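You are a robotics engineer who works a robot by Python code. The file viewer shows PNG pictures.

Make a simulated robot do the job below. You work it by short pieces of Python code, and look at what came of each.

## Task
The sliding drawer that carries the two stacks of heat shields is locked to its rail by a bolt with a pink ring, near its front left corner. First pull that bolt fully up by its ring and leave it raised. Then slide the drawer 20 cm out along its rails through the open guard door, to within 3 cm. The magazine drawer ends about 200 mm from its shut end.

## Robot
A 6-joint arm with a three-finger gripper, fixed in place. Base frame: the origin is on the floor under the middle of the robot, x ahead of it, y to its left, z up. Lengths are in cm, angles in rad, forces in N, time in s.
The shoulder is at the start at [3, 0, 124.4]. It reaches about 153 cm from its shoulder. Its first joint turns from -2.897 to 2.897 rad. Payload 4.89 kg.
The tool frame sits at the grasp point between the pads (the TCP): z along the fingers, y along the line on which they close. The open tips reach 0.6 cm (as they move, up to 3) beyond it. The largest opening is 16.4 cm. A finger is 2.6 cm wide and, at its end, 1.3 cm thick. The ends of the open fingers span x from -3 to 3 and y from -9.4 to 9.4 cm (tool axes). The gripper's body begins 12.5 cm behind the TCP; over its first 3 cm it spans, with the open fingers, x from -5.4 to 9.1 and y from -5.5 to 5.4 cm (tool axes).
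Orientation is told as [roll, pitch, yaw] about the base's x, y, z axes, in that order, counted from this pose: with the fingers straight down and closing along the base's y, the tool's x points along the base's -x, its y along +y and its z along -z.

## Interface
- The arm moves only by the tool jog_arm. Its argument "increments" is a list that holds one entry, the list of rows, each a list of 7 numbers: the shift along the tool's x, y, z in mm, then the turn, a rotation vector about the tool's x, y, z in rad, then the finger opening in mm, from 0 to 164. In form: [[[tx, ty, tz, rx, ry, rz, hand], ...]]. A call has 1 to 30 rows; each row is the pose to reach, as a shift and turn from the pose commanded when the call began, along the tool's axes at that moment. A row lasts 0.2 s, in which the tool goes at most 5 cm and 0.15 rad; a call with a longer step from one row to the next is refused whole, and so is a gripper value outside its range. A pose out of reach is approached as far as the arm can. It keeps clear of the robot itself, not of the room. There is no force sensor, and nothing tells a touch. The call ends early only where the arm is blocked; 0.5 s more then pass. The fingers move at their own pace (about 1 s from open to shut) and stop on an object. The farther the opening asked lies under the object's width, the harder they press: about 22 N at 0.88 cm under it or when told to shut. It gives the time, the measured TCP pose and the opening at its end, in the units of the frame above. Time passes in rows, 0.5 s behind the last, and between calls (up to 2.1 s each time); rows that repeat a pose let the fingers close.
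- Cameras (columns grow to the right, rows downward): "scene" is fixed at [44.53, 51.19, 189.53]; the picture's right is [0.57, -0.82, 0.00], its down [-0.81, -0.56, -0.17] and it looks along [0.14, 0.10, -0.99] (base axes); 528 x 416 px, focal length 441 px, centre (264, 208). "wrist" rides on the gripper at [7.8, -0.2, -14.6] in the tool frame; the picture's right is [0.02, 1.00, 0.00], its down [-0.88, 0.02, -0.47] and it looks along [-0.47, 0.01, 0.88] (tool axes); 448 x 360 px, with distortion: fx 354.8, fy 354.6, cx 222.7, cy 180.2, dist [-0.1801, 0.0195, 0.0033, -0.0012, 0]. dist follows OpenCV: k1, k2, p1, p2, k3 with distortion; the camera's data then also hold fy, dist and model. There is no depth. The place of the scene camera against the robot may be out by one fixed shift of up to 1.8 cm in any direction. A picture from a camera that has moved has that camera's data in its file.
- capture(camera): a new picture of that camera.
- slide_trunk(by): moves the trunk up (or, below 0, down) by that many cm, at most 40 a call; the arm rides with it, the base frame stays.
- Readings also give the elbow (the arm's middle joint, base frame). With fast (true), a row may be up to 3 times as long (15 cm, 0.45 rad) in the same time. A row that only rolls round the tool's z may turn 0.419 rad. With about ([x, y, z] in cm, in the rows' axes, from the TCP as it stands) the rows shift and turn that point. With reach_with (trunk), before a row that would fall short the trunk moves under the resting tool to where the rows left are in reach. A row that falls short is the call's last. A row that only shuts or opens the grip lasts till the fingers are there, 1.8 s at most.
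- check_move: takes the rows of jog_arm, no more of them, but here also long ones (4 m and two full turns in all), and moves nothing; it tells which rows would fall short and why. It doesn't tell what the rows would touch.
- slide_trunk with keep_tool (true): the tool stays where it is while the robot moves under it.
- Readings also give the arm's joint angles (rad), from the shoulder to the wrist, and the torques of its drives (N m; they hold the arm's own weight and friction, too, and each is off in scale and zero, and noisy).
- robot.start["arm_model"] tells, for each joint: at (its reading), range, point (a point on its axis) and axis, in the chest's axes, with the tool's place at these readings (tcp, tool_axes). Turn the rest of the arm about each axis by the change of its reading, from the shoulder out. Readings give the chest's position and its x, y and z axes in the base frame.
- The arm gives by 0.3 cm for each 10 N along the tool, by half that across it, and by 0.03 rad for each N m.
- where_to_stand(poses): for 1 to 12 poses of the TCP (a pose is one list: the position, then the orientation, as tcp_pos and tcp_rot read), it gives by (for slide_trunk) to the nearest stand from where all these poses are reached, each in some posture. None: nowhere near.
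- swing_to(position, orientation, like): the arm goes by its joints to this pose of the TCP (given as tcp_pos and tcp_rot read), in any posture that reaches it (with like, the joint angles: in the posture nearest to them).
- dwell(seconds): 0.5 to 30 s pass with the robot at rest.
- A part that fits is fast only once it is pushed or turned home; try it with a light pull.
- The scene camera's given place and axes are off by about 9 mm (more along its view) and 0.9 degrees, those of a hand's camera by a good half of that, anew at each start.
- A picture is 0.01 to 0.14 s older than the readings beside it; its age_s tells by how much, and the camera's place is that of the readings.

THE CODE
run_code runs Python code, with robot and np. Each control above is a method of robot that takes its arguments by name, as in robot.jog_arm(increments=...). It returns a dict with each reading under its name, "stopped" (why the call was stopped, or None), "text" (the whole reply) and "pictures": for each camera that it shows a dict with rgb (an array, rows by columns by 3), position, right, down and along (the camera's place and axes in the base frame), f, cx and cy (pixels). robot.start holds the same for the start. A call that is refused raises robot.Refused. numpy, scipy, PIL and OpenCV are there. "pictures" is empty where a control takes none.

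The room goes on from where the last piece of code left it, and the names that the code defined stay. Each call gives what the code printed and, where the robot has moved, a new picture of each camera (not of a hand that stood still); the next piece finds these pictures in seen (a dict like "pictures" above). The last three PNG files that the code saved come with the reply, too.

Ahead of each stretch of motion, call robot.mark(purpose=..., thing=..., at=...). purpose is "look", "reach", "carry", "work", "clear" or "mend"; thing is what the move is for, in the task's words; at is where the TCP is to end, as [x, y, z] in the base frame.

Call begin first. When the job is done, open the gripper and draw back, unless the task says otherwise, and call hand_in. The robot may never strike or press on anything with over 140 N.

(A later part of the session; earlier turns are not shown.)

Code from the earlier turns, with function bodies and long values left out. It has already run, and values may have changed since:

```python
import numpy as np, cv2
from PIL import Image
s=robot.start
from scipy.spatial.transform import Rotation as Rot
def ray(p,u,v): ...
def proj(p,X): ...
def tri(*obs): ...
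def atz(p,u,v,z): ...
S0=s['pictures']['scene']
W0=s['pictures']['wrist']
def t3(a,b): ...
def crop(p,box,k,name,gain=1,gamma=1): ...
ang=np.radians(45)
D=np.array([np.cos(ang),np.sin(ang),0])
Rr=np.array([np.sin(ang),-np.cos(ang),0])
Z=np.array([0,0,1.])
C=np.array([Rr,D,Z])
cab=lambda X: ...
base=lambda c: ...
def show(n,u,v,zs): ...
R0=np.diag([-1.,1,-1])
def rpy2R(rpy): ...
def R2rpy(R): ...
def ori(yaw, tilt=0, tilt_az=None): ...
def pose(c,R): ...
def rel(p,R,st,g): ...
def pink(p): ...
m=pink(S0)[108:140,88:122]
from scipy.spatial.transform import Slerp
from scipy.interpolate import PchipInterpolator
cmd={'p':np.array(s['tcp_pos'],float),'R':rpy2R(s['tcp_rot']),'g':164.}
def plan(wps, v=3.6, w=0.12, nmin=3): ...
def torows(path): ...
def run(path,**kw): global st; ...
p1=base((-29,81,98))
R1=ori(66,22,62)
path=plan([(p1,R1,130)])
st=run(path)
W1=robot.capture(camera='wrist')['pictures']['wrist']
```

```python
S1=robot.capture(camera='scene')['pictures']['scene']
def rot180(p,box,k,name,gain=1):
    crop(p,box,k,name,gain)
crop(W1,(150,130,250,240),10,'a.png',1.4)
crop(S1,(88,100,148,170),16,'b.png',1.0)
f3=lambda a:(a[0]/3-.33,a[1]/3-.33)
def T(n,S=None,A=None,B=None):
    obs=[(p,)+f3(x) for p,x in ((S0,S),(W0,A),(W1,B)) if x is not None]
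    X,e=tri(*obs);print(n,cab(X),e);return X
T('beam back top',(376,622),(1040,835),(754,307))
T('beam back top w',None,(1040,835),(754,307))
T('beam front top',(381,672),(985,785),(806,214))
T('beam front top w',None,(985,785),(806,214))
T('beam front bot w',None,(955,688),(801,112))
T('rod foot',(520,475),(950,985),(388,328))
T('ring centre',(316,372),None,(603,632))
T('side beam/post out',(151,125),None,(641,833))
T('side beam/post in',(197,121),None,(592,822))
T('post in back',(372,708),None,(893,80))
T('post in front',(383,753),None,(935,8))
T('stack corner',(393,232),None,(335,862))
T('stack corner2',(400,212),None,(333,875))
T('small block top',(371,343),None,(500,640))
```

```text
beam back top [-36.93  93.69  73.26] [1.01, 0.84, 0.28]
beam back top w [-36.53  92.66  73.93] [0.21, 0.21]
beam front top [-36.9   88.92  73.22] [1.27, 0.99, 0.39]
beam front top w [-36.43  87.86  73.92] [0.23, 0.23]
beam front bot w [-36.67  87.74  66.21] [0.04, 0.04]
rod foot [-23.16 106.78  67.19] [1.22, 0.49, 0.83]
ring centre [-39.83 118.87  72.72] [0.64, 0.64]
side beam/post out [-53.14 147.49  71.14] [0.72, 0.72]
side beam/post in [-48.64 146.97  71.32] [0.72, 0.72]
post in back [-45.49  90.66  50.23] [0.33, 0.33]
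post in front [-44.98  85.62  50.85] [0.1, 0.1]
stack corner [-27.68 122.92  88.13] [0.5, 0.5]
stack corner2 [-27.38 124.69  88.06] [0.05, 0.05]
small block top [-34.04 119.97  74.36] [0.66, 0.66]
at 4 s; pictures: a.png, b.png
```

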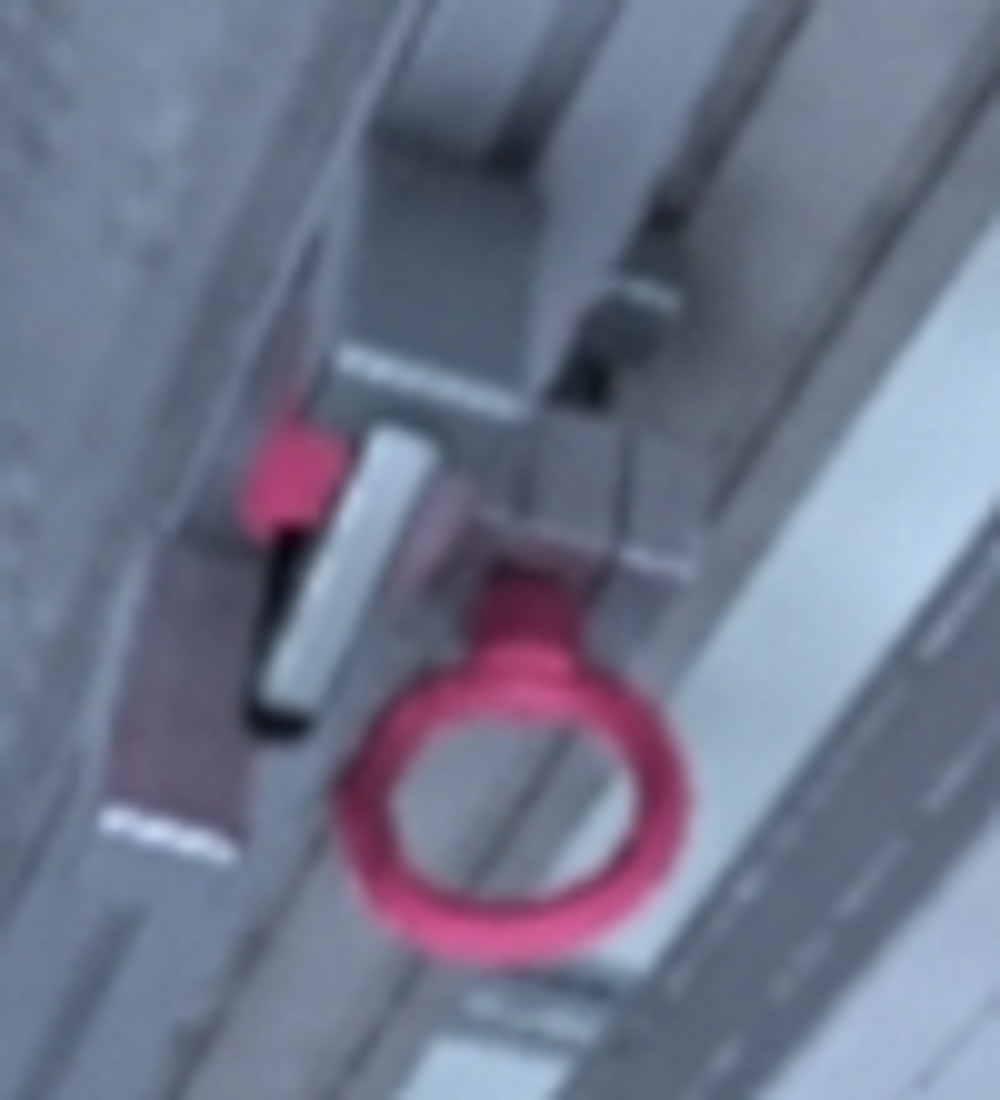

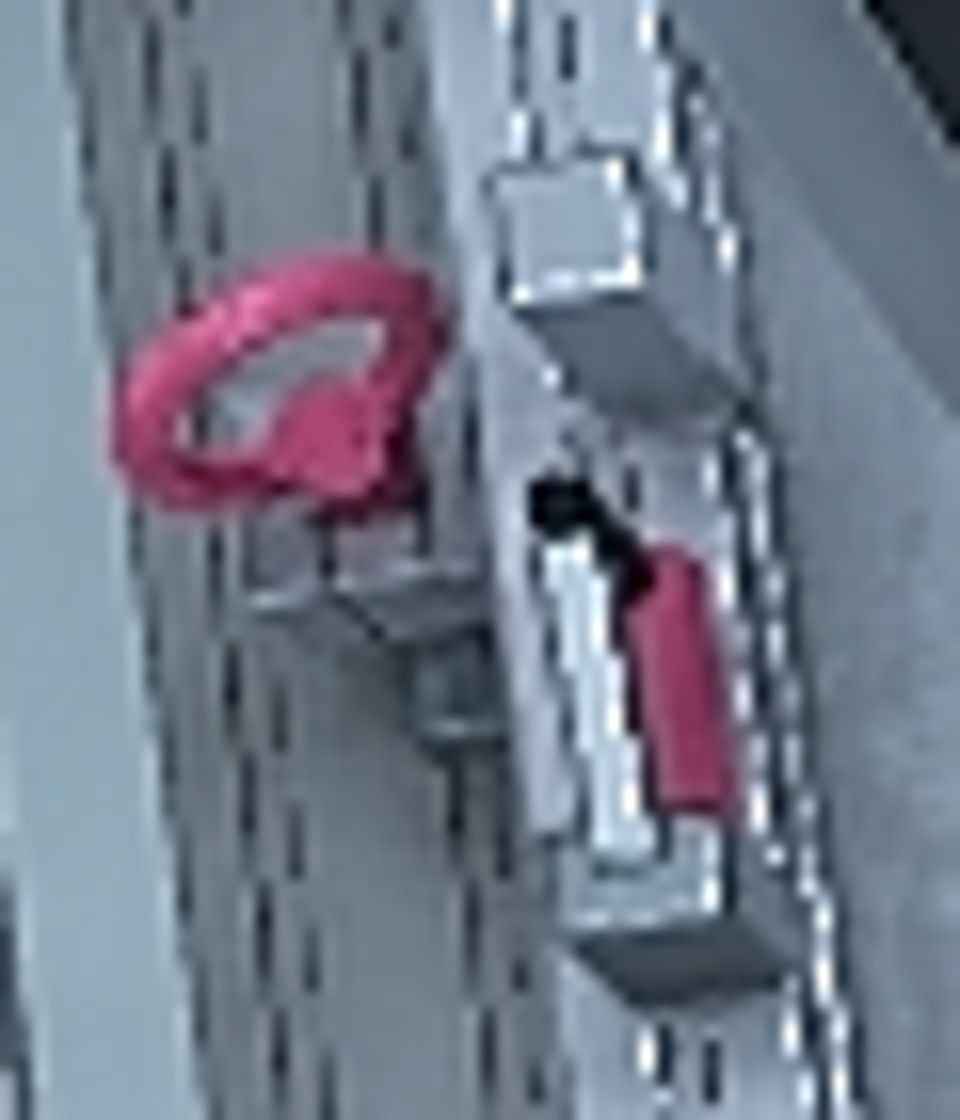

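```python
from scipy.optimize import least_squares
def adj(p,x,kind):
    q=dict(p);M=np.array([p['right'],p['down'],p['along']],float).T
    U,_,Vt=np.linalg.svd(M);M=U@Vt
    e=x[:6] if kind=='s' else x[6:12]
    q['position']=np.array(p['position'])+M@e[:3]
    M2=M@Rot.from_rotvec(e[3:]).as_matrix()
    q['right'],q['down'],q['along']=M2.T
    return q
views={'S':(S0,'s'),'W0':(W0,'w'),'W1':(W1,'w')}
cS=lambda a:(88+a[0]/16-.5,100+a[1]/16-.5)
cW1=lambda a:(150+a[0]/10-.5,130+a[1]/10-.5)
cW0=lambda a:(260+a[0]/6-.5,190+a[1]/6-.5)
cS6=lambda a:(a[0]/6-.5,150+a[1]/6-.5)
cS7=lambda a:(a[0]/7-.5,a[1]/7-.5)
pts={
'bbt':{'S':cS6((751,340)),'W0':cW0((525,535)),'W1':f3((754,307))},
'bft':{'S':cS6((765,452)),'W0':cW0((420,432)),'W1':f3((806,214))},
'bfb':{'W0':cW0((350,229)),'W1':f3((801,112))},
'ring':{'S':cS((281,383)),'W1':cW1((513,808))},
'sbo':{'S':cS7((350,293)),'W1':f3((641,833))},
'sbi':{'S':cS7((459,281)),'W1':f3((592,822))},
'blkL':{'S':cS((513,303)),'W1':cW1((238,855))},
'blkR':{'S':cS((642,285)),'W1':cW1((100,818))},
'latL':{'S':cS((562,925)),'W1':cW1((526,410)),'W0':cW0((724,836))},
'latR':{'S':cS((718,905)),'W1':cW1((337,355)),'W0':cW0((645,878))},
'knob':{'S':cS((560,503)),'W1':cW1((280,722)),'W0':cW0((800,985))},
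'guide':{'S':cS((248,608)),'W1':cW1((690,570))},
'lfoot':{'S':f3((470,790)),'W0':f3((860,232))},
'rfoot':{'S':f3((1272,642)),'W0':f3((222,803))},
}
def BA(verbose=True):
    names=list(pts)
    X0=np.array([tri(*[(views[v][0],)+tuple(uv) for v,uv in pts[n].items()])[0] for n in names])
    def res(x):
        vs={k:adj(p,x,kd) for k,(p,kd) in views.items()}
        r=[]
        for i,n in enumerate(names):
            X=x[12+3*i:15+3*i]
            for v,uv in pts[n].items():
                r+=list((proj(vs[v],X)[0]-uv)/(2.0 if 'foot' in n else 0.6))
            if 'foot' in n: r.append((X[2]-1)/1.5)
        r+=list(x[:3]/[.7,.7,1.0])+list(x[3:6]/0.010)+list(x[6:9]/0.35)+list(x[9:12]/0.006)
        return np.array(r)
    o=least_squares(res,np.r_[np.zeros(12),X0.ravel()],loss='soft_l1')
    out={n:o.x[12+3*i:15+3*i] for i,n in enumerate(names)}
    if verbose:
        print('scene',o.x[:3],np.degrees(o.x[3:6]),'wrist',o.x[6:9],np.degrees(o.x[9:12]),'cost',o.cost)
        cov=np.linalg.inv(o.jac.T@o.jac)
        for i,n in enumerate(names):
            print(n,cab(out[n]),np.sqrt(np.diag(C@cov[12+3*i:15+3*i,12+3*i:15+3*i]@C.T)),[ (proj(adj(views[v][0],o.x,views[v][1]),out[n])[0]-uv).round(1).tolist() for v,uv in pts[n].items()])
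    return o.x[:12],out
xe,PT=BA()
def ringfit(vs,c0,a0=25):
    # centre line of the ring against pink pixels
    from scipy.ndimage import map_coordinates
    def model(x):
        c=x[:3];a=np.radians(x[3]);u=np.cos(a)*Rr+np.sin(a)*D
        th=np.linspace(0,2*np.pi,120)
        return c+x[4]*(np.outer(np.cos(th),u)+np.outer(np.sin(th),Z))
    data=[]
    for p in vs:
        uv=proj(p,c0)[0];dist=np.linalg.norm(c0-p['position']);k=p['f']/dist
        m=pink(p);a=p['rgb'].astype(float)
        yy,xx=np.mgrid[:m.shape[0],:m.shape[1]]
        sel=(np.hypot(xx-uv[0],yy-uv[1])<3.6*k)
        hub=proj(p,c0-Z*3.0)[0]
        sel&=np.hypot(xx-hub[0],yy-hub[1])>1.7*k
        w=np.clip((m[sel]-0)/np.percentile(m[sel],90),0,1)
        data.append((p,np.c_[xx[sel],yy[sel]],w))
    def res(x):
        r=[]
        for p,px,w in data:
            q=proj(p,model(x));k=p['f']/np.linalg.norm(x[:3]-p['position'])
            dd=np.min(np.linalg.norm(px[:,None]-q[None],axis=2),axis=1)
            r.append((1/(1+np.exp((dd-x[5]*k)/0.5))-w)/np.sqrt(len(w))*30)
        return np.concatenate(r)
    o=least_squares(res,np.r_[c0,a0,2.5,0.45],diff_step=1e-4)
    return o.x
xr=ringfit([adj(S0,xe,'s'),adj(W1,xe,'w')],PT['ring'])
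print(cab(xr[:3]),xr[3:])
```

```text
scene [0.25 0.44 0.7 ] [-0.51  0.34  0.34] wrist [ 0.03 -0.06 -0.17] [-0.12  0.08 -0.27] cost 5.105383255148995
bbt [-36.67  92.89  73.86] [0.21 0.28 0.62] [[-0.3, 0.5], [0.3, 0.0], [-0.4, -0.1]]
bft [-36.62  88.06  73.81] [0.2  0.22 0.61] [[0.0, -0.3], [0.0, 0.1], [0.1, -0.1]]
bfb [-36.81  87.92  65.79] [0.2  0.25 0.7 ] [[-0.1, -0.1], [0.0, 0.1]]
ring [-38.63 116.37  74.48] [0.33 0.53 0.66] [[0.0, -0.0], [0.0, 0.0]]
sbo [-51.53 144.12  72.8 ] [0.54 0.87 0.79] [[0.2, -0.1], [0.1, 0.0]]
sbi [-47.2  143.79  72.88] [0.51 0.86 0.77] [[-0.1, 0.0], [-0.1, -0.0]]
blkL [-33.98 115.96  77.04] [0.33 0.52 0.62] [[-0.2, 0.0], [-0.1, -0.1]]
blkR [-31.71 115.86  77.09] [0.33 0.52 0.61] [[0.2, -0.0], [0.1, 0.1]]
latL [-35.03 105.66  75.46] [0.26 0.42 0.62] [[-0.3, 0.5], [-0.5, 0.2], [0.1, -0.3]]
latR [-32.33 105.76  75.31] [0.27 0.41 0.62] [[0.2, -0.2], [0.3, 0.1], [-0.2, 0.0]]
knob [-33.66 112.52  76.75] [0.29 0.47 0.61] [[0.1, -0.1], [0.1, -0.2], [0.1, 0.2]]
guide [-40.85 114.26  70.13] [0.35 0.54 0.73] [[0.5, -0.1], [0.3, 0.1]]
lfoot [-47.25  83.06   0.98] [0.66 0.72 1.42] [[-0.8, -0.6], [-0.7, -0.1]]
rfoot [69.17 83.01  0.72] [1.52 1.16 1.39] [[-0.6, -0.4], [-0.8, 0.2]]
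[-38.67 116.43  74.45] [25.3   2.52  0.48]
at 4 s; pictures: none, as the robot has not moved
```

```python
Sa=adj(S1,xe,'s');W1a=adj(W1,xe,'w');W0a=adj(W0,xe,'w')
def overlay(p,box,k,polys,name,gain=1,gamma=1):
    x0,y0,x1,y1=box
    a=255*np.clip(p['rgb'][y0:y1,x0:x1].astype(float)*gain/255,0,1)**gamma
    im=np.array(Image.fromarray(a.astype(np.uint8)).resize(((x1-x0)*k,(y1-y0)*k),Image.BICUBIC))
    for P,col in polys:
        q=(proj(p,np.array(P,float))+.5-[x0,y0])*k
        if len(q)==1: cv2.circle(im,tuple(int(v) for v in q[0]),4,col,-1)
        else: cv2.polylines(im,[q.astype(np.int32)],False,col,1,cv2.LINE_AA)
    Image.fromarray(im).save(name)
p=np.array(st['tcp_pos']);R=rpy2R(st['tcp_rot']);wc=p-29.7*R[:,2]
h=wc-[3,0,0];h[2]=0;h/=np.linalg.norm(h);lat=np.cross(h,Z)
el=np.array(st['elbow']);e5=wc-10*h
polys=[([p,wc,e5,e5+(el-e5)*.3],(255,0,0))]
for q in (wc,e5,e5+(el-e5)*.2):
    polys+=[([q+lat*k],(255,255,0)) for k in (-10,-5,0,5,10)]
overlay(Sa,(50,190,230,416),5,polys,'a.png',1.2,0.7)
p=np.array(s['tcp_pos']);R=rpy2R(s['tcp_rot'])
bx=lambda z,x0,x1,y:[p+R@np.array(v) for v in ((x0,-y,z),(x1,-y,z),(x1,y,z),(x0,y,z),(x0,-y,z))]
S0a=adj(S0,xe,'s')
overlay(S0a,(0,300,140,416),9,[(bx(0,-3,3,9.4),(255,0,0)),(bx(-12.5,-5.4,9.1,5.5),(255,255,0)),(bx(-15.5,-5.4,9.1,5.5),(0,255,0)),([p+R@np.array([7.8,-.2,-14.6])],(255,0,255))],'b.png',1.2,0.6)
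for n,uv in dict(a=(393,232),b=(400,212),c=(465,365),d=(490,362),e=(375,75),f=(440,330)).items():
    print(n,cab(atz(Sa,*f3(uv),89.5)))
print('rod',cab(tri((Sa,)+f3((520,475)),(W1a,)+f3((388,328)),(W0a,)+f3((950,985)))[0]))
print('post',cab(tri((Sa,)+f3((372,708)),(W1a,)+f3((893,80)))[0]),cab(tri((Sa,)+f3((383,753)),(W1a,)+f3((935,8)))[0]))
rod=[base((-23.1,105.7,z)) for z in np.linspace(68,135,20)]
post=[[base((-44,d,z)) for z in np.linspace(55,115,20)] for d in (83.5,88)]
overlay(W1a,(0,0,448,360),3,[(rod[:12],(255,0,0))]+[(q[:13],(0,255,0)) for q in post],'c.png',1.3)
```

```text
a [-26.69 120.39  89.5 ]
b [-25.91 121.98  89.5 ]
c [-22.62 108.34  89.5 ]
d [-20.66 108.24  89.5 ]
e [-26.31 134.17  89.5 ]
f [-24.15 111.56  89.5 ]
rod [-23.03 105.72  67.85]
post [-42.47  87.82  57.86] [-41.39  82.87  60.39]
at 4 s; pictures: a.png, b.png, c.png
```

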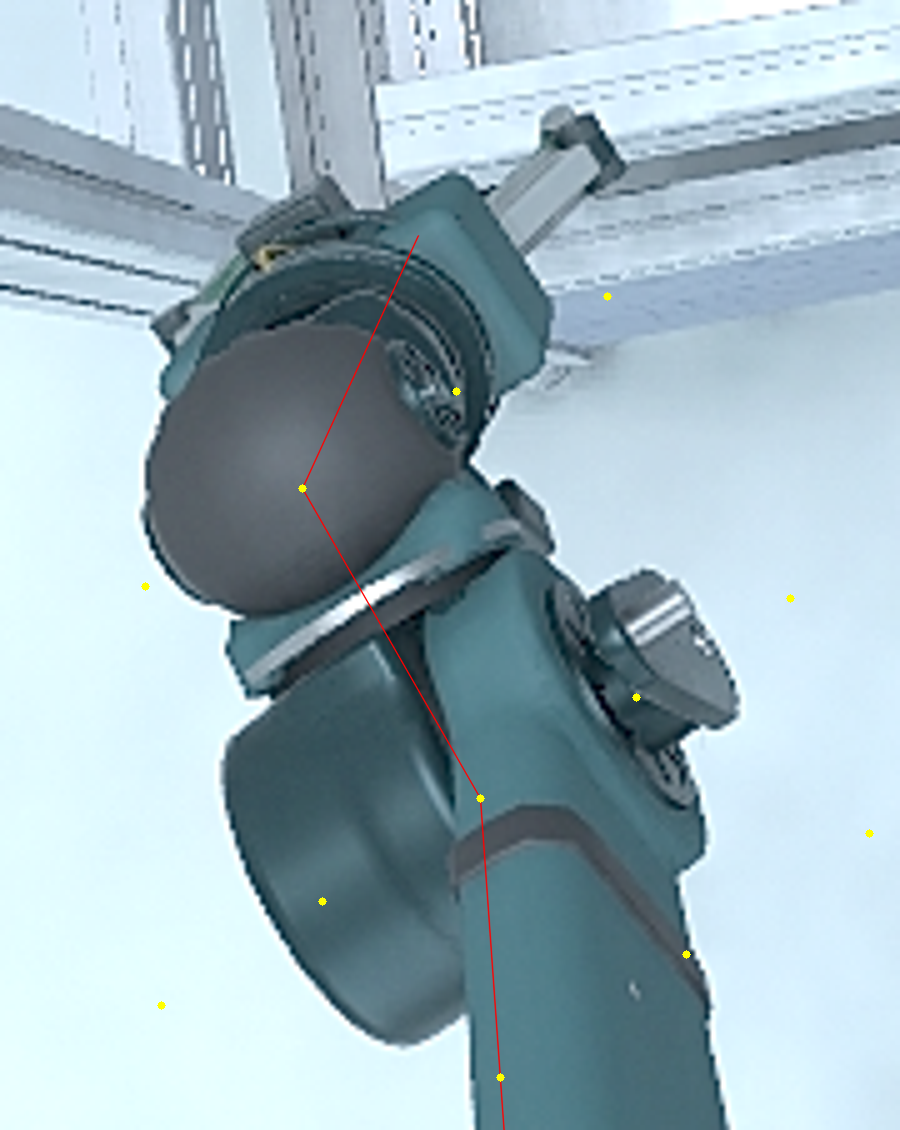

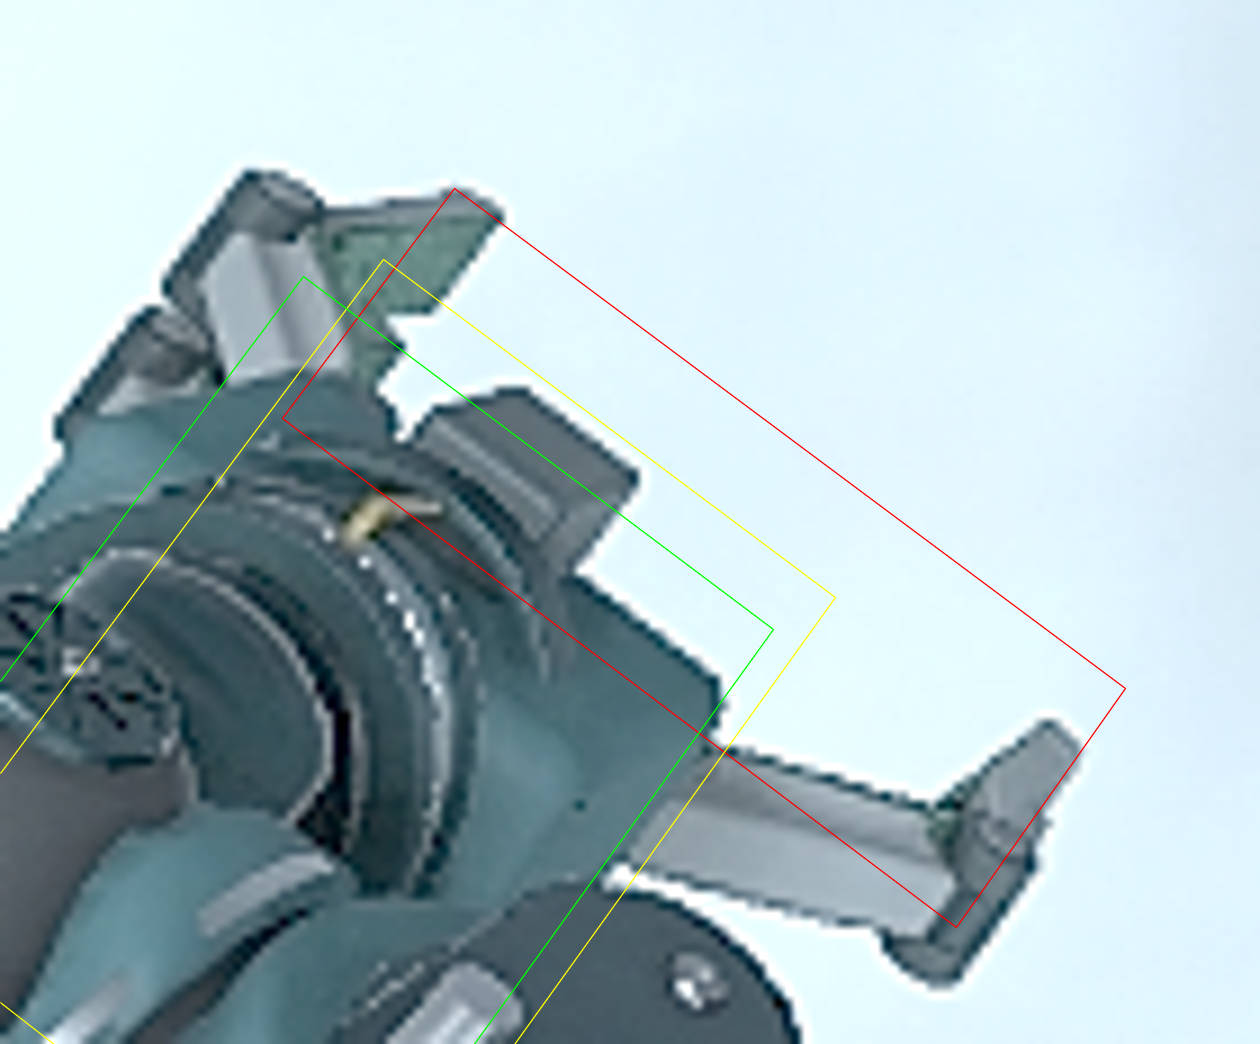

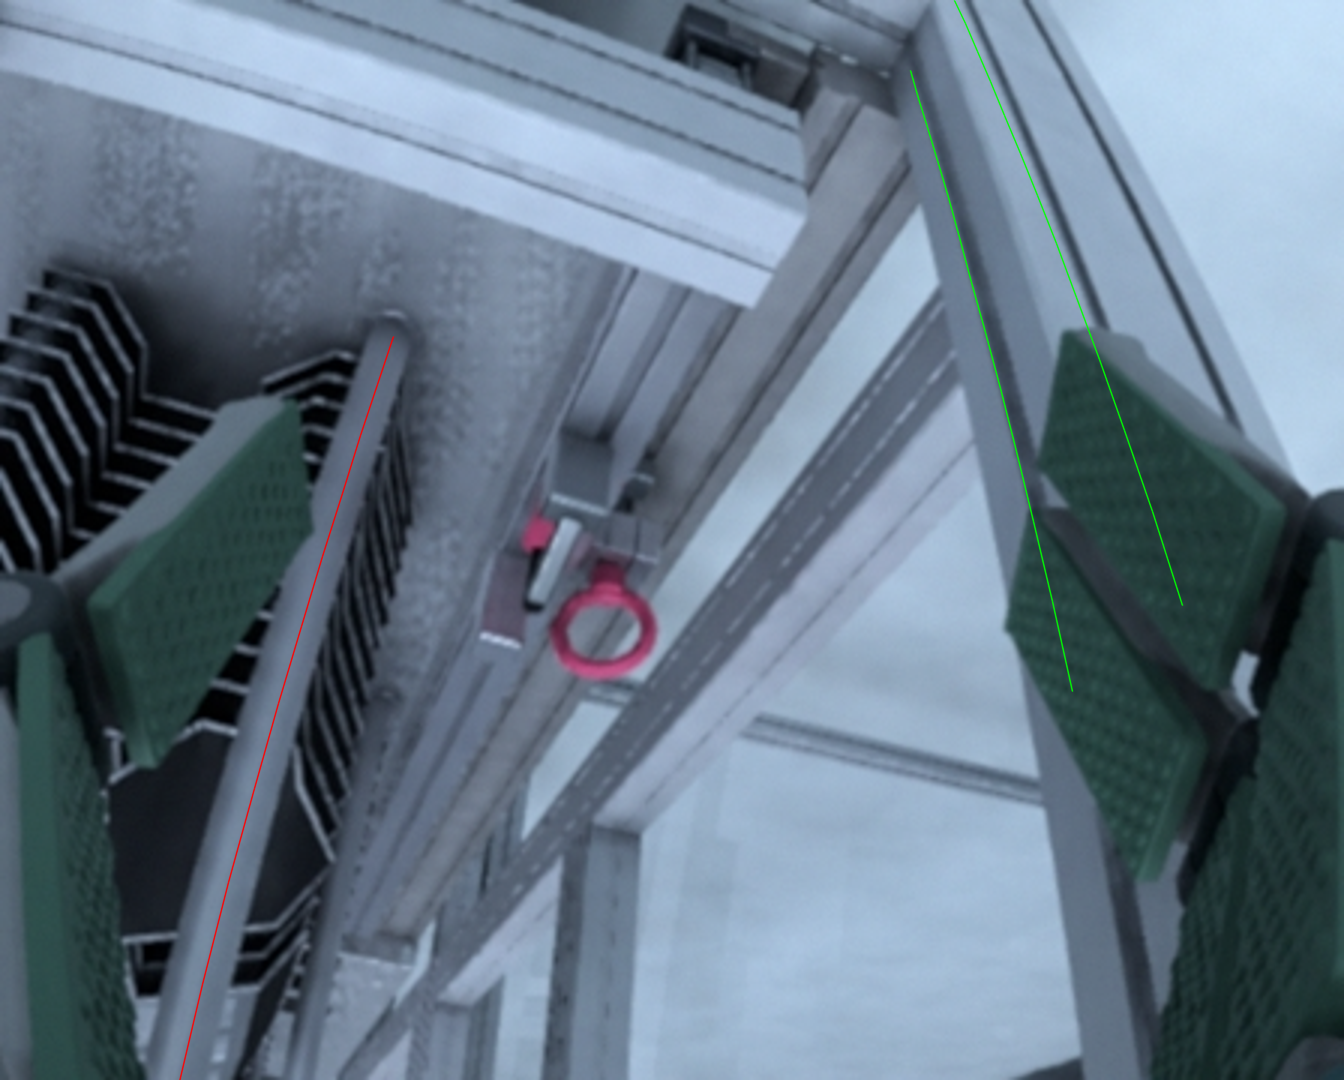

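```python
ring=xr[:3].copy()
J1=np.array([3.,0,0]);hh=ring-J1;hh[2]=0;rad=np.linalg.norm(hh);hh/=rad;ll=np.cross(hh,Z)
AL=lambda a,l,z:J1+a*hh+l*ll+z*Z
azr=np.degrees(np.arctan2(hh[1],hh[0]));print(rad,azr)
def ori2(yaw,fwd,side):
    # fingers lean forward (away from the robot) and to the right by these degrees
    return Rot.from_rotvec(np.cross(-Z,hh)*np.radians(fwd)+np.cross(-Z,ll)*np.radians(side)).as_matrix()@rpy2R([0,0,np.radians(yaw)])
Rg=ori2(160,2,4)
pre=ring+Z*11.0-Rg[:,2]*0
robot.mark(purpose='reach',thing='pink ring of the bolt',at=[float(x) for x in pre])
st=robot.slide_trunk(by=-12);print(st['text'])
cmd['p']=cmd['p']-12*Z
wps=[(AL(94,-1.5,86),ori2(108,14,0),70),(AL(106,-2.6,86),ori2(140,7,1),60),(AL(113,-1.8,86),ori2(154,4,2.5),56),(pre,Rg,56)]
path=plan(wps,v=3.2,w=0.115)
# clearance check of hand and wrist against rod, post and panel
def clear(path):
    for p,R,g in path:
        o=g/20+2.6
        loc=[(x,y,z) for x in(-3,0,3) for y in(-o,o) for z in(2,-4)]+[(x,y,z) for x in(-5.4,0,5.4) for y in(-5.5,0,5.5) for z in(-12.5,-20)]+[(9.6,y,-14.6) for y in(-2.5,0,2.5)]
        Q=[p+R@np.array(v) for v in loc]
        wc=p-29.7*R[:,2];h=wc-J1;h[2]=0;h/=np.linalg.norm(h);l=np.cross(h,Z)
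        Q+=[wc+a*h+b*l for a in(-5,-7.5,-10,-12.5,-15) for b in(-6,8)]+[wc+5*l,wc-5*l]
        Q=np.array([cab(q) for q in Q])
        rod=np.hypot(Q[:,0]+23,Q[:,1]-105.7).min()-1.1
        post=np.hypot(np.maximum(Q[:,0]+42.2,0),np.maximum(np.maximum(83.3-Q[:,1],Q[:,1]-88),0)).min()
        print(cab(p),'rod %.1f post %.1f panel %.1f'%(rod,post,Q[:,0].min()+49))
clear(path)
print(robot.check_move(increments=[torows(path+[(ring+Z*2.5,Rg,56)])])['text'])
```

```text
121.36736258727726 64.64133357447157
time_s: 5.8
tcp_pos: [36.79, 77.8, 86.04]
tcp_rot: [-0.029, -0.383, 1.159]
finger_gap: 13.02
joint angles: [-1.173, 0.634, 0.0, 2.592, -0.035, 1.189, 0.024]
joint torques: [1.07, -49.61, -0.61, -16.45, 0.13, -1.76, 0.24]
elbow: [16.81, 32.4, 160.01]
trunk travel left (down, up): [-17.1, 21.9]
chest position: [-0.03, 0.06, 112.46]
chest axes: [[1.0, 0.0, 0.0], [0.0, 1.0, 0.0], [0.0, 0.0, 1.0]]
[-28.97  81.35  86.  ] rod 16.5 post 4.3 panel 10.5
[-28.97  82.24  86.  ] rod 15.2 post 4.5 panel 10.9
[-29.11  83.49  86.  ] rod 13.7 post 4.7 panel 11.3
[-29.38  84.88  86.  ] rod 12.4 post 5.0 panel 11.7
[-29.75  86.38  86.  ] rod 11.3 post 5.2 panel 12.0
[-30.2   87.97  86.  ] rod 10.7 post 5.5 panel 12.3
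[-30.72  89.63  86.  ] rod 10.2 post 5.2 panel 12.0
[-31.37  91.4   86.  ] rod 9.0 post 4.7 panel 11.5
[-32.3   93.36  86.  ] rod 7.6 post 4.0 panel 10.8
[-33.42  95.53  86.  ] rod 7.0 post 3.4 panel 10.1
[-34.59  97.87  86.  ] rod 5.9 post 3.3 panel 9.3
[-35.68 100.36  86.  ] rod 3.9 post 4.0 panel 8.0
[-36.58 103.16  86.  ] rod 3.3 post 4.1 panel 6.3
[-37.27 106.41  86.  ] rod 3.4 post 4.1 panel 4.9
[-37.85 109.59  85.97] rod 4.8 post 4.7 panel 3.7
[-38.3  112.76  85.79] rod 4.5 post 7.1 panel 2.8
[-38.58 115.31  85.56] rod 4.1 post 9.6 panel 2.3
[-38.67 116.43  85.45] rod 3.9 post 10.7 panel 2.0
every row is in reach
at 6 s; pictures: scene, wrist
```

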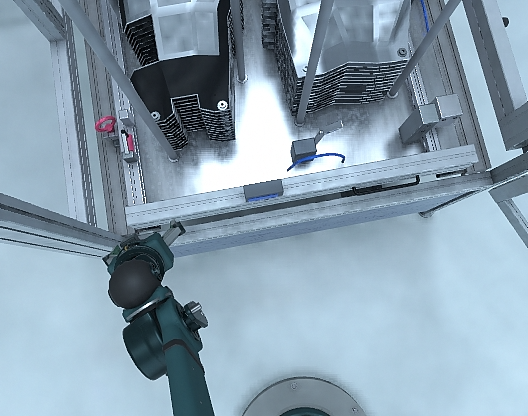

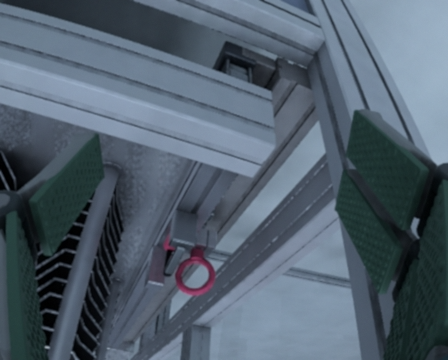

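```python
W2=seen['wrist'];S2=seen['scene']
xr2=ringfit([adj(S0,xe,'s'),adj(W1,xe,'w'),adj(W2,xe,'w')],xr[:3]);print(cab(xr2[:3]),xr2[3:])
xr3=ringfit([adj(W1,xe,'w'),adj(W2,xe,'w')],xr[:3]);print(cab(xr3[:3]),xr3[3:])
Rg=ori2(160,2,3)
pre=xr2[:3]+Z*11.0
wps=[(AL(94,-1.0,86),ori2(106,14,0),70),(AL(106,-2.5,86),ori2(136,7,1),60),(AL(113,-1.8,86),ori2(152,4,2.5),56),(pre,Rg,56)]
path=plan(wps,v=3.2,w=0.115);clear(path)
assert np.linalg.norm(xr2[:3]-xr[:3])<1
robot.mark(purpose='reach',thing='pink ring of the bolt',at=[float(x) for x in pre])
st=run(path)
W3=robot.capture(camera='wrist')['pictures']['wrist'];S3=robot.capture(camera='scene')['pictures']['scene']
crop(W3,(0,0,448,360),3,'a.png',1.3)
crop(S3,(0,0,264,300),4,'b.png',1.1,0.8)
```

```text
[-38.67 116.48  74.36] [24.8   2.54  0.46]
[-38.74 116.77  74.2 ] [24.73  2.56  0.44]
[-28.91  81.38  86.  ] rod 16.5 post 4.3 panel 10.5
[-28.8   82.33  86.  ] rod 15.2 post 4.6 panel 11.1
[-28.84  83.66  86.  ] rod 13.5 post 5.0 panel 11.6
[-29.04  85.14  86.  ] rod 12.1 post 5.3 panel 12.1
[-29.38  86.72  86.  ] rod 11.0 post 5.6 panel 12.4
[-29.83  88.39  86.  ] rod 10.2 post 5.8 panel 12.6
[-30.35  90.12  86.  ] rod 9.7 post 5.5 panel 12.3
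[-31.12  92.    86.  ] rod 8.4 post 4.9 panel 11.7
[-32.27  94.16  86.  ] rod 6.9 post 4.0 panel 10.8
[-33.6   96.52  86.  ] rod 6.6 post 3.5 panel 9.7
[-34.9   98.96  86.  ] rod 5.5 post 3.9 panel 8.8
[-35.98 101.42  86.  ] rod 3.4 post 4.1 panel 7.7
[-36.74 104.    86.  ] rod 3.4 post 4.0 panel 6.2
[-37.33 106.77  86.  ] rod 3.5 post 4.3 panel 4.9
[-37.87 109.67  85.96] rod 4.7 post 4.8 panel 3.8
[-38.3  112.74  85.74] rod 4.2 post 7.3 panel 3.1
[-38.57 115.32  85.49] rod 3.7 post 9.8 panel 2.6
[-38.67 116.48  85.36] rod 3.4 post 11.0 panel 2.4
18 rows; stopped: None
time_s: 9.9
tcp_pos: [55.05, 109.63, 85.26]
tcp_rot: [-0.025, 0.052, 2.794]
finger_gap: 5.63
joint angles: [-1.14, 1.311, 0.0, 1.806, -0.051, 1.543, -1.655]
joint torques: [1.34, -76.81, -0.02, -28.58, -0.05, -0.4, 0.17]
elbow: [26.63, 51.83, 127.79]
joints allow a turn about the tool's z of: [4.538, -1.222]
trunk travel left (down, up): [-17.1, 21.9]
chest position: [-0.03, 0.06, 112.45]
chest axes: [[1.0, 0.0, 0.0], [0.0, 1.0, 0.0001], [0.0, -0.0001, 1.0]]
cab tcp [-38.59 116.45  85.26] err [ 0.08 -0.03 -0.1 ] rot err [-0.    0.01  0.  ]
at 10 s; pictures: scene, wrist, a.png, b.png
```

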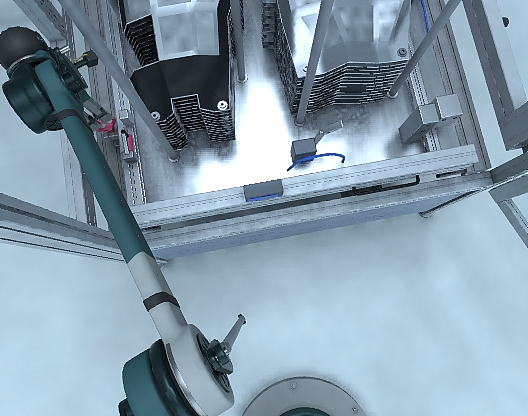

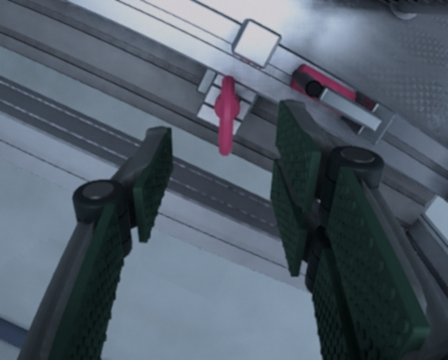

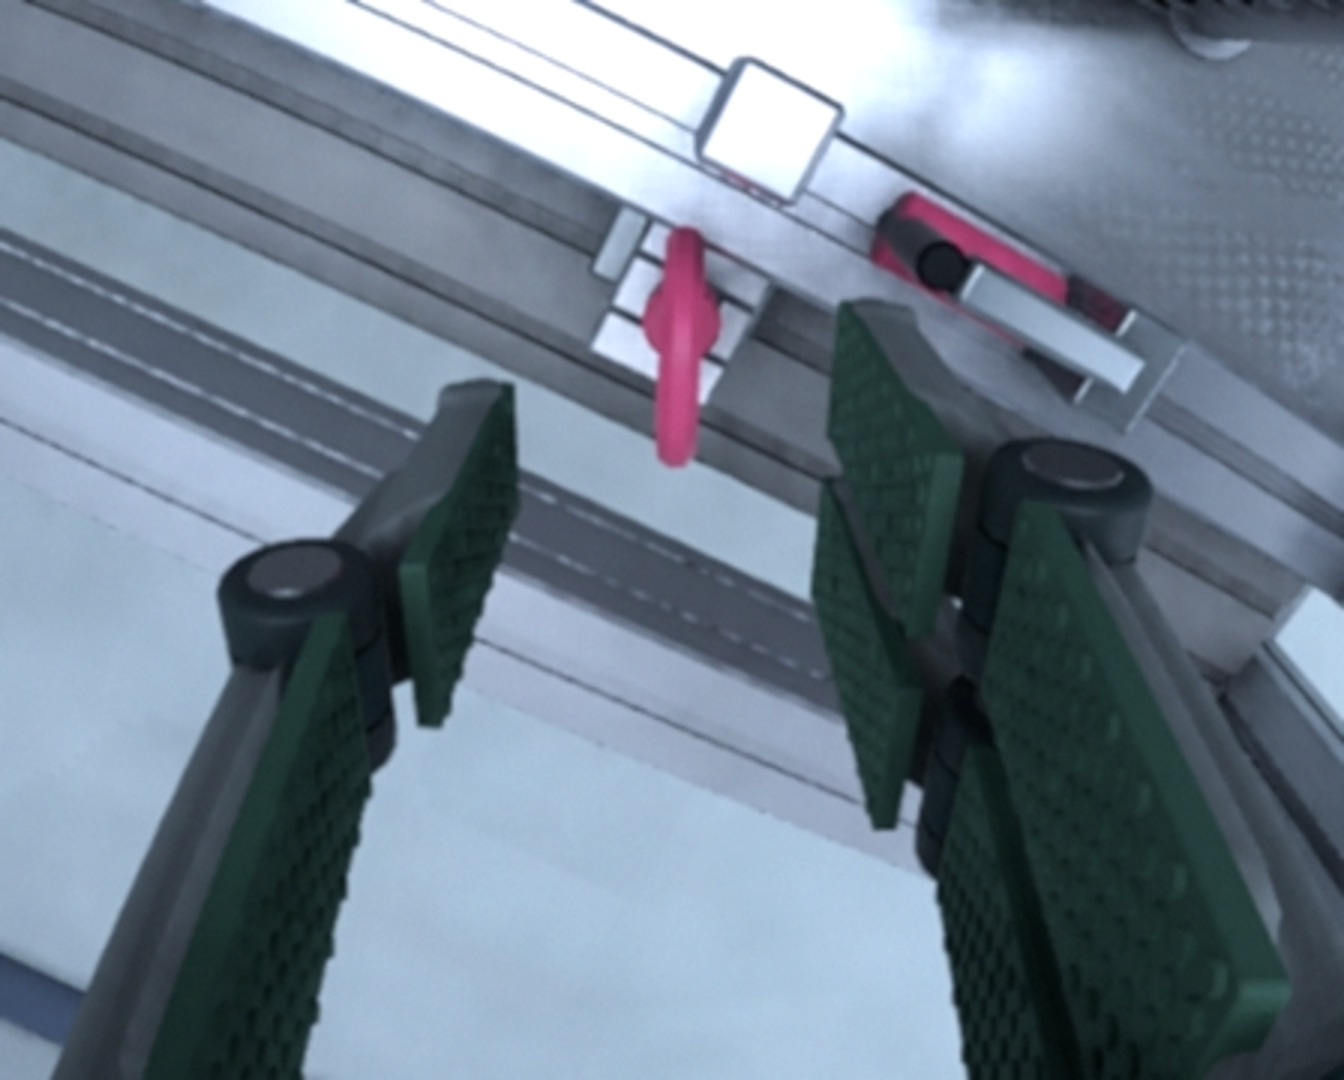

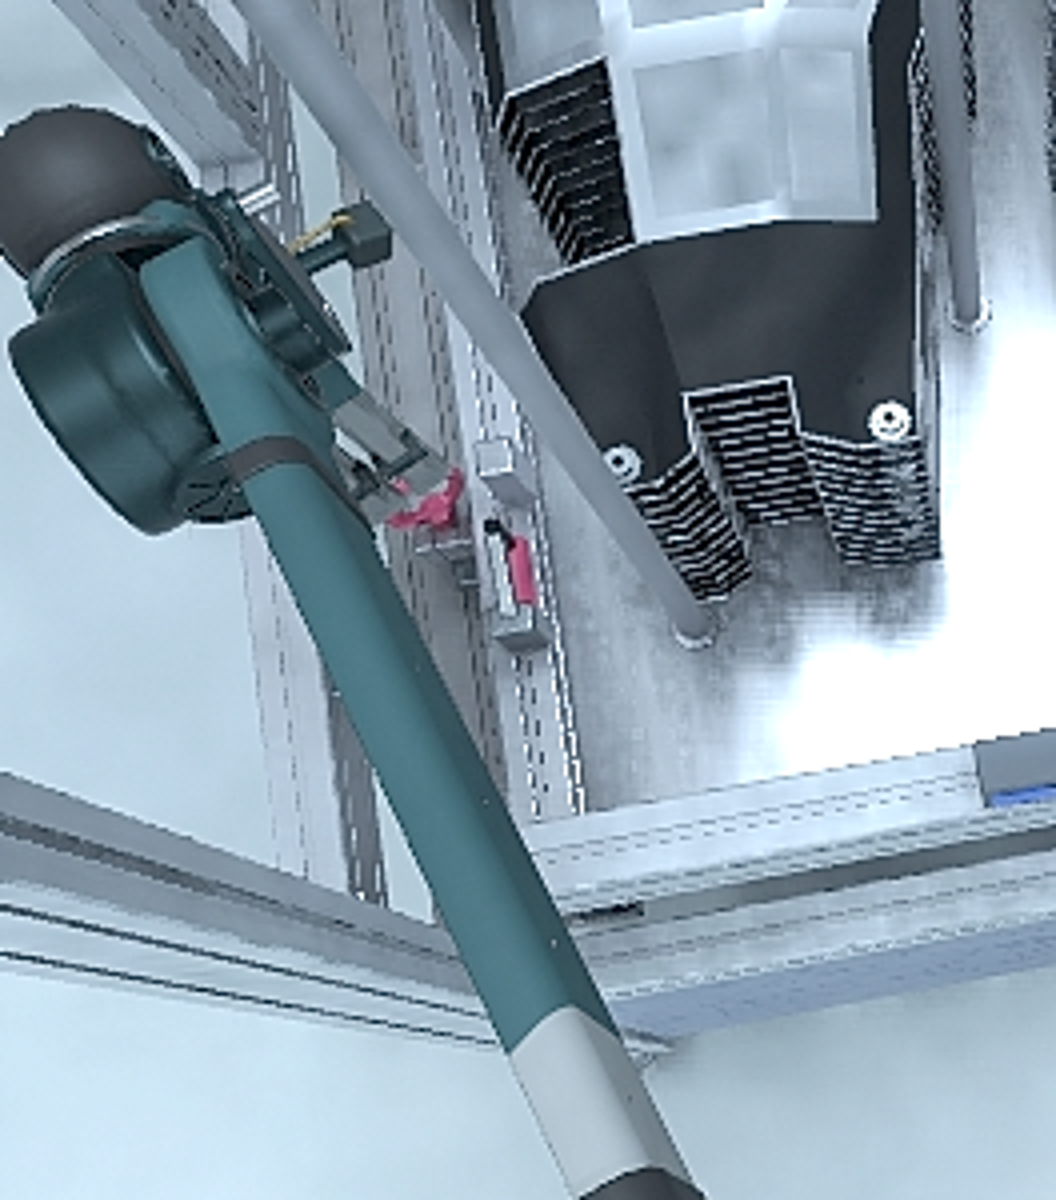

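```python
views['W3']=(W3,'w');views['W2']=(W2,'w')
pts['blkL']['W3']=f3((793,203));pts['blkR']['W3']=f3((846,110))
pts['latL']['W3']=f3((1128,432));pts['latR']['W3']=f3((1188,345))
pts['knob']['W3']=f3((940,266));pts['guide']['W3']=f3((706,405))
pts['bbt']['W2']=(253.5,177.0)
del pts['bbt']['W2']
xe,PT=BA()
def ringfit2(vs,x0):
    def model(x):
        c=x[:3];a=np.radians(x[3]);u=np.cos(a)*Rr+np.sin(a)*D
        th=np.linspace(0,2*np.pi,200)
        return c+x[4]*(np.outer(np.cos(th),u)+np.outer(np.sin(th),Z))
    return model(x0)
xr4=ringfit([adj(S0,xe,'s'),adj(W1,xe,'w'),adj(W2,xe,'w')],xr[:3]);print(cab(xr4[:3]),xr4[3:])
W3a=adj(W3,xe,'w')
overlay(W3a,(170,50,290,170),9,[(ringfit2(None,xr4),(0,255,0)),([xr4[:3]-3*Z],(255,255,0))],'a.png',1.1)
p=np.array(st['tcp_pos']);R=rpy2R(st['tcp_rot'])
print('ring in tool',R.T@(xr4[:3]-p))
# finger tip corners in the tool frame
for n,uv,y in (('single',(513,385),-2.8),('single2',(518,490),-2.8),('two a',(841,303),2.8),('two b',(813,590),2.8),('pad base',(410,567),-2.8),('pad base2',(945,457),2.8)):
    o,d=ray(W3a,*f3(uv));o=R.T@(o-p);d=R.T@d;print(n,o+d*(y-o[1])/d[1])
```

```text
scene [ 0.55  0.65 -0.19] [-0.34  0.36  0.37] wrist [-0.16  0.17 -0.54] [-0.16  0.08 -0.29] cost 7.647367222470489
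bbt [-36.48  92.9   74.22] [0.11 0.22 0.5 ] [[-0.3, 0.7], [0.3, 0.0], [-0.4, -0.1]]
bft [-36.43  88.06  74.17] [0.1  0.18 0.5 ] [[0.1, -0.2], [0.1, 0.1], [0.1, -0.2]]
bfb [-36.62  87.91  66.14] [0.11 0.2  0.57] [[-0.0, -0.0], [0.0, 0.0]]
ring [-38.51 116.61  74.72] [0.21 0.34 0.53] [[-0.0, 0.0], [-0.0, -0.0]]
sbo [-51.51 144.6   73.01] [0.36 0.59 0.65] [[0.1, -0.0], [0.1, 0.0]]
sbi [-47.15 144.27  73.09] [0.35 0.58 0.65] [[-0.2, 0.1], [-0.1, -0.1]]
blkL [-33.82 116.29  77.22] [0.18 0.19 0.47] [[-0.2, -0.2], [-0.3, -0.2], [0.0, 0.1]]
blkR [-31.54 116.25  77.23] [0.2  0.19 0.47] [[0.3, -0.4], [-0.1, -0.1], [0.0, 0.1]]
latL [-34.81 105.74  75.8 ] [0.14 0.15 0.41] [[-0.1, 0.6], [-0.8, 0.2], [0.1, -0.2], [-0.0, 0.1]]
latR [-32.15 105.7   75.77] [0.16 0.16 0.41] [[0.1, 0.3], [0.4, 0.2], [-0.2, 0.2], [-0.1, -0.1]]
knob [-33.49 112.67  77.06] [0.17 0.17 0.44] [[0.1, 0.0], [0.0, -0.2], [0.4, 0.1], [0.0, -0.1]]
guide [-40.84 114.73  70.12] [0.13 0.18 0.51] [[0.3, -0.6], [0.3, -0.0], [0.1, 0.0]]
lfoot [-47.04  83.18   0.93] [0.64 0.7  1.41] [[-0.7, -0.4], [-0.6, 0.0]]
rfoot [69.93 83.14  0.71] [1.38 1.11 1.37] [[-0.5, -0.3], [-0.7, 0.2]]
[-38.53 116.68  74.67] [24.81  2.55  0.46]
ring in tool [-0.4   0.08 10.59]
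single [ 2.09 -2.8   0.98]
single2 [ 0.16 -2.8   1.07]
two a [2.91 2.8  3.48]
two b [-3.09  2.8   3.43]
pad base [ 2.91 -2.8  -6.36]
pad base2 [ 3.33  2.8  -4.35]
at 10 s; pictures: a.png
```

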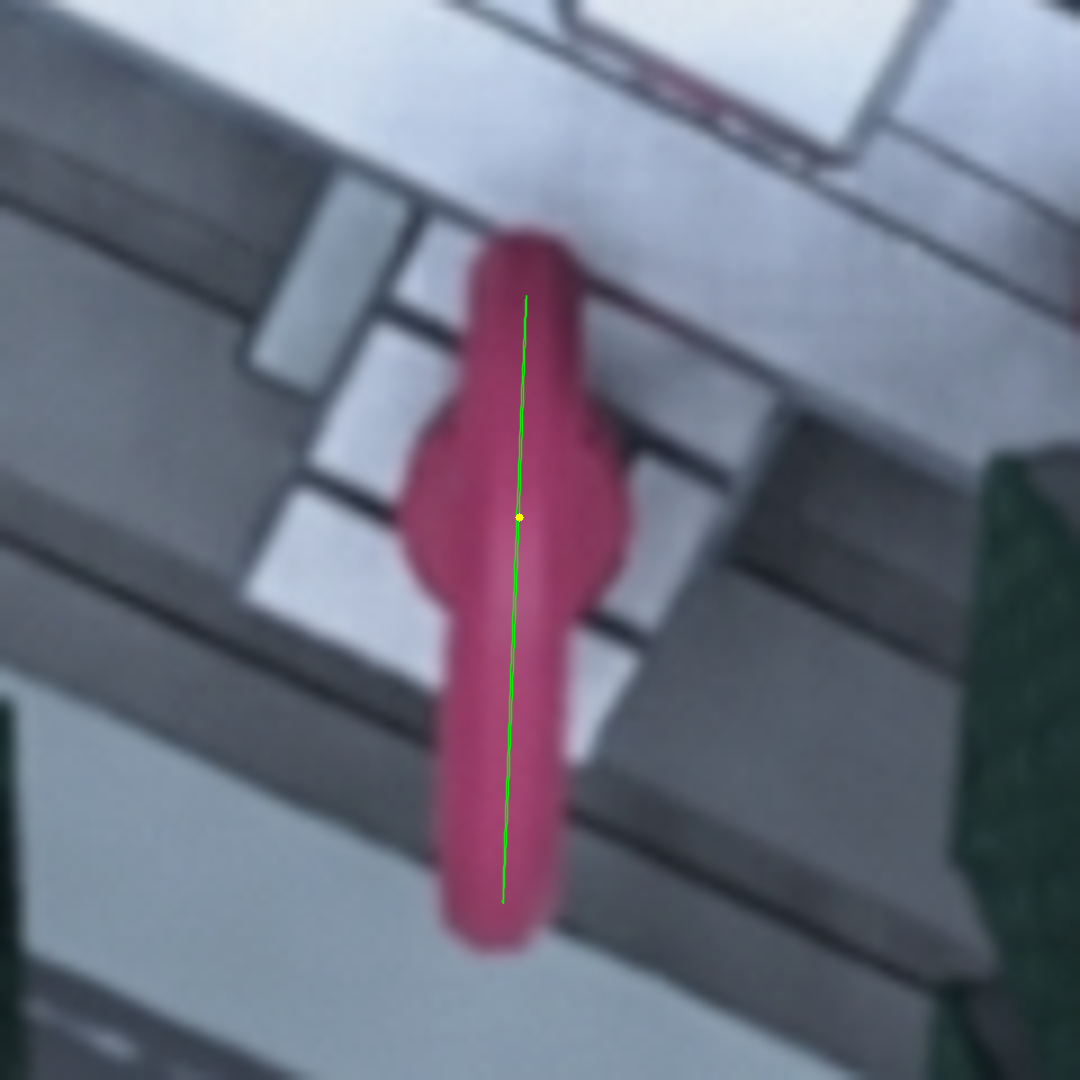

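```python
ring=xr4[:3].copy()
pg=ring+Z*2.4-0.1*ll
Rg=ori2(159.8,1.5,3)
path=plan([(pg+Z*3.5,Rg,38),(pg,Rg,34)],v=2.2)
path+=[(pg,Rg,34),(pg,Rg,0),(pg,Rg,0)]
print(robot.check_move(increments=[torows(path)])['text'])
robot.mark(purpose='reach',thing='pink ring of the bolt',at=[float(x) for x in pg])
st=run(path);st_grip=st
W4=robot.capture(camera='wrist')['pictures']['wrist'];S4=robot.capture(camera='scene')['pictures']['scene']
crop(W4,(0,0,448,360),3,'a.png',1.3)
crop(S4,(40,60,180,200),7,'b.png',1.1,0.8)
```

```text
every row is in reach
9 rows; stopped: None
time_s: 12.3
tcp_pos: [55.1, 109.61, 76.77]
tcp_rot: [-0.002, 0.054, 2.783]
finger_gap: 0.98
joint angles: [-1.141, 1.415, 0.0, 1.85, -0.054, 1.564, -1.642]
joint torques: [0.85, -78.32, 0.01, -29.49, 0.17, -3.83, -0.08]
elbow: [27.4, 53.36, 121.59]
joints allow a turn about the tool's z of: [4.538, -1.222]
trunk travel left (down, up): [-17.1, 21.9]
chest position: [-0.03, 0.05, 112.45]
chest axes: [[1.0, 0.0, 0.0], [0.0, 1.0, 0.0001], [0.0, -0.0001, 1.0]]
cab tcp [-38.54 116.47  76.77] err [ 0.08 -0.18 -0.3 ] rot err [-0.02  0.01 -0.01]
at 12 s; pictures: scene, wrist, a.png, b.png
```

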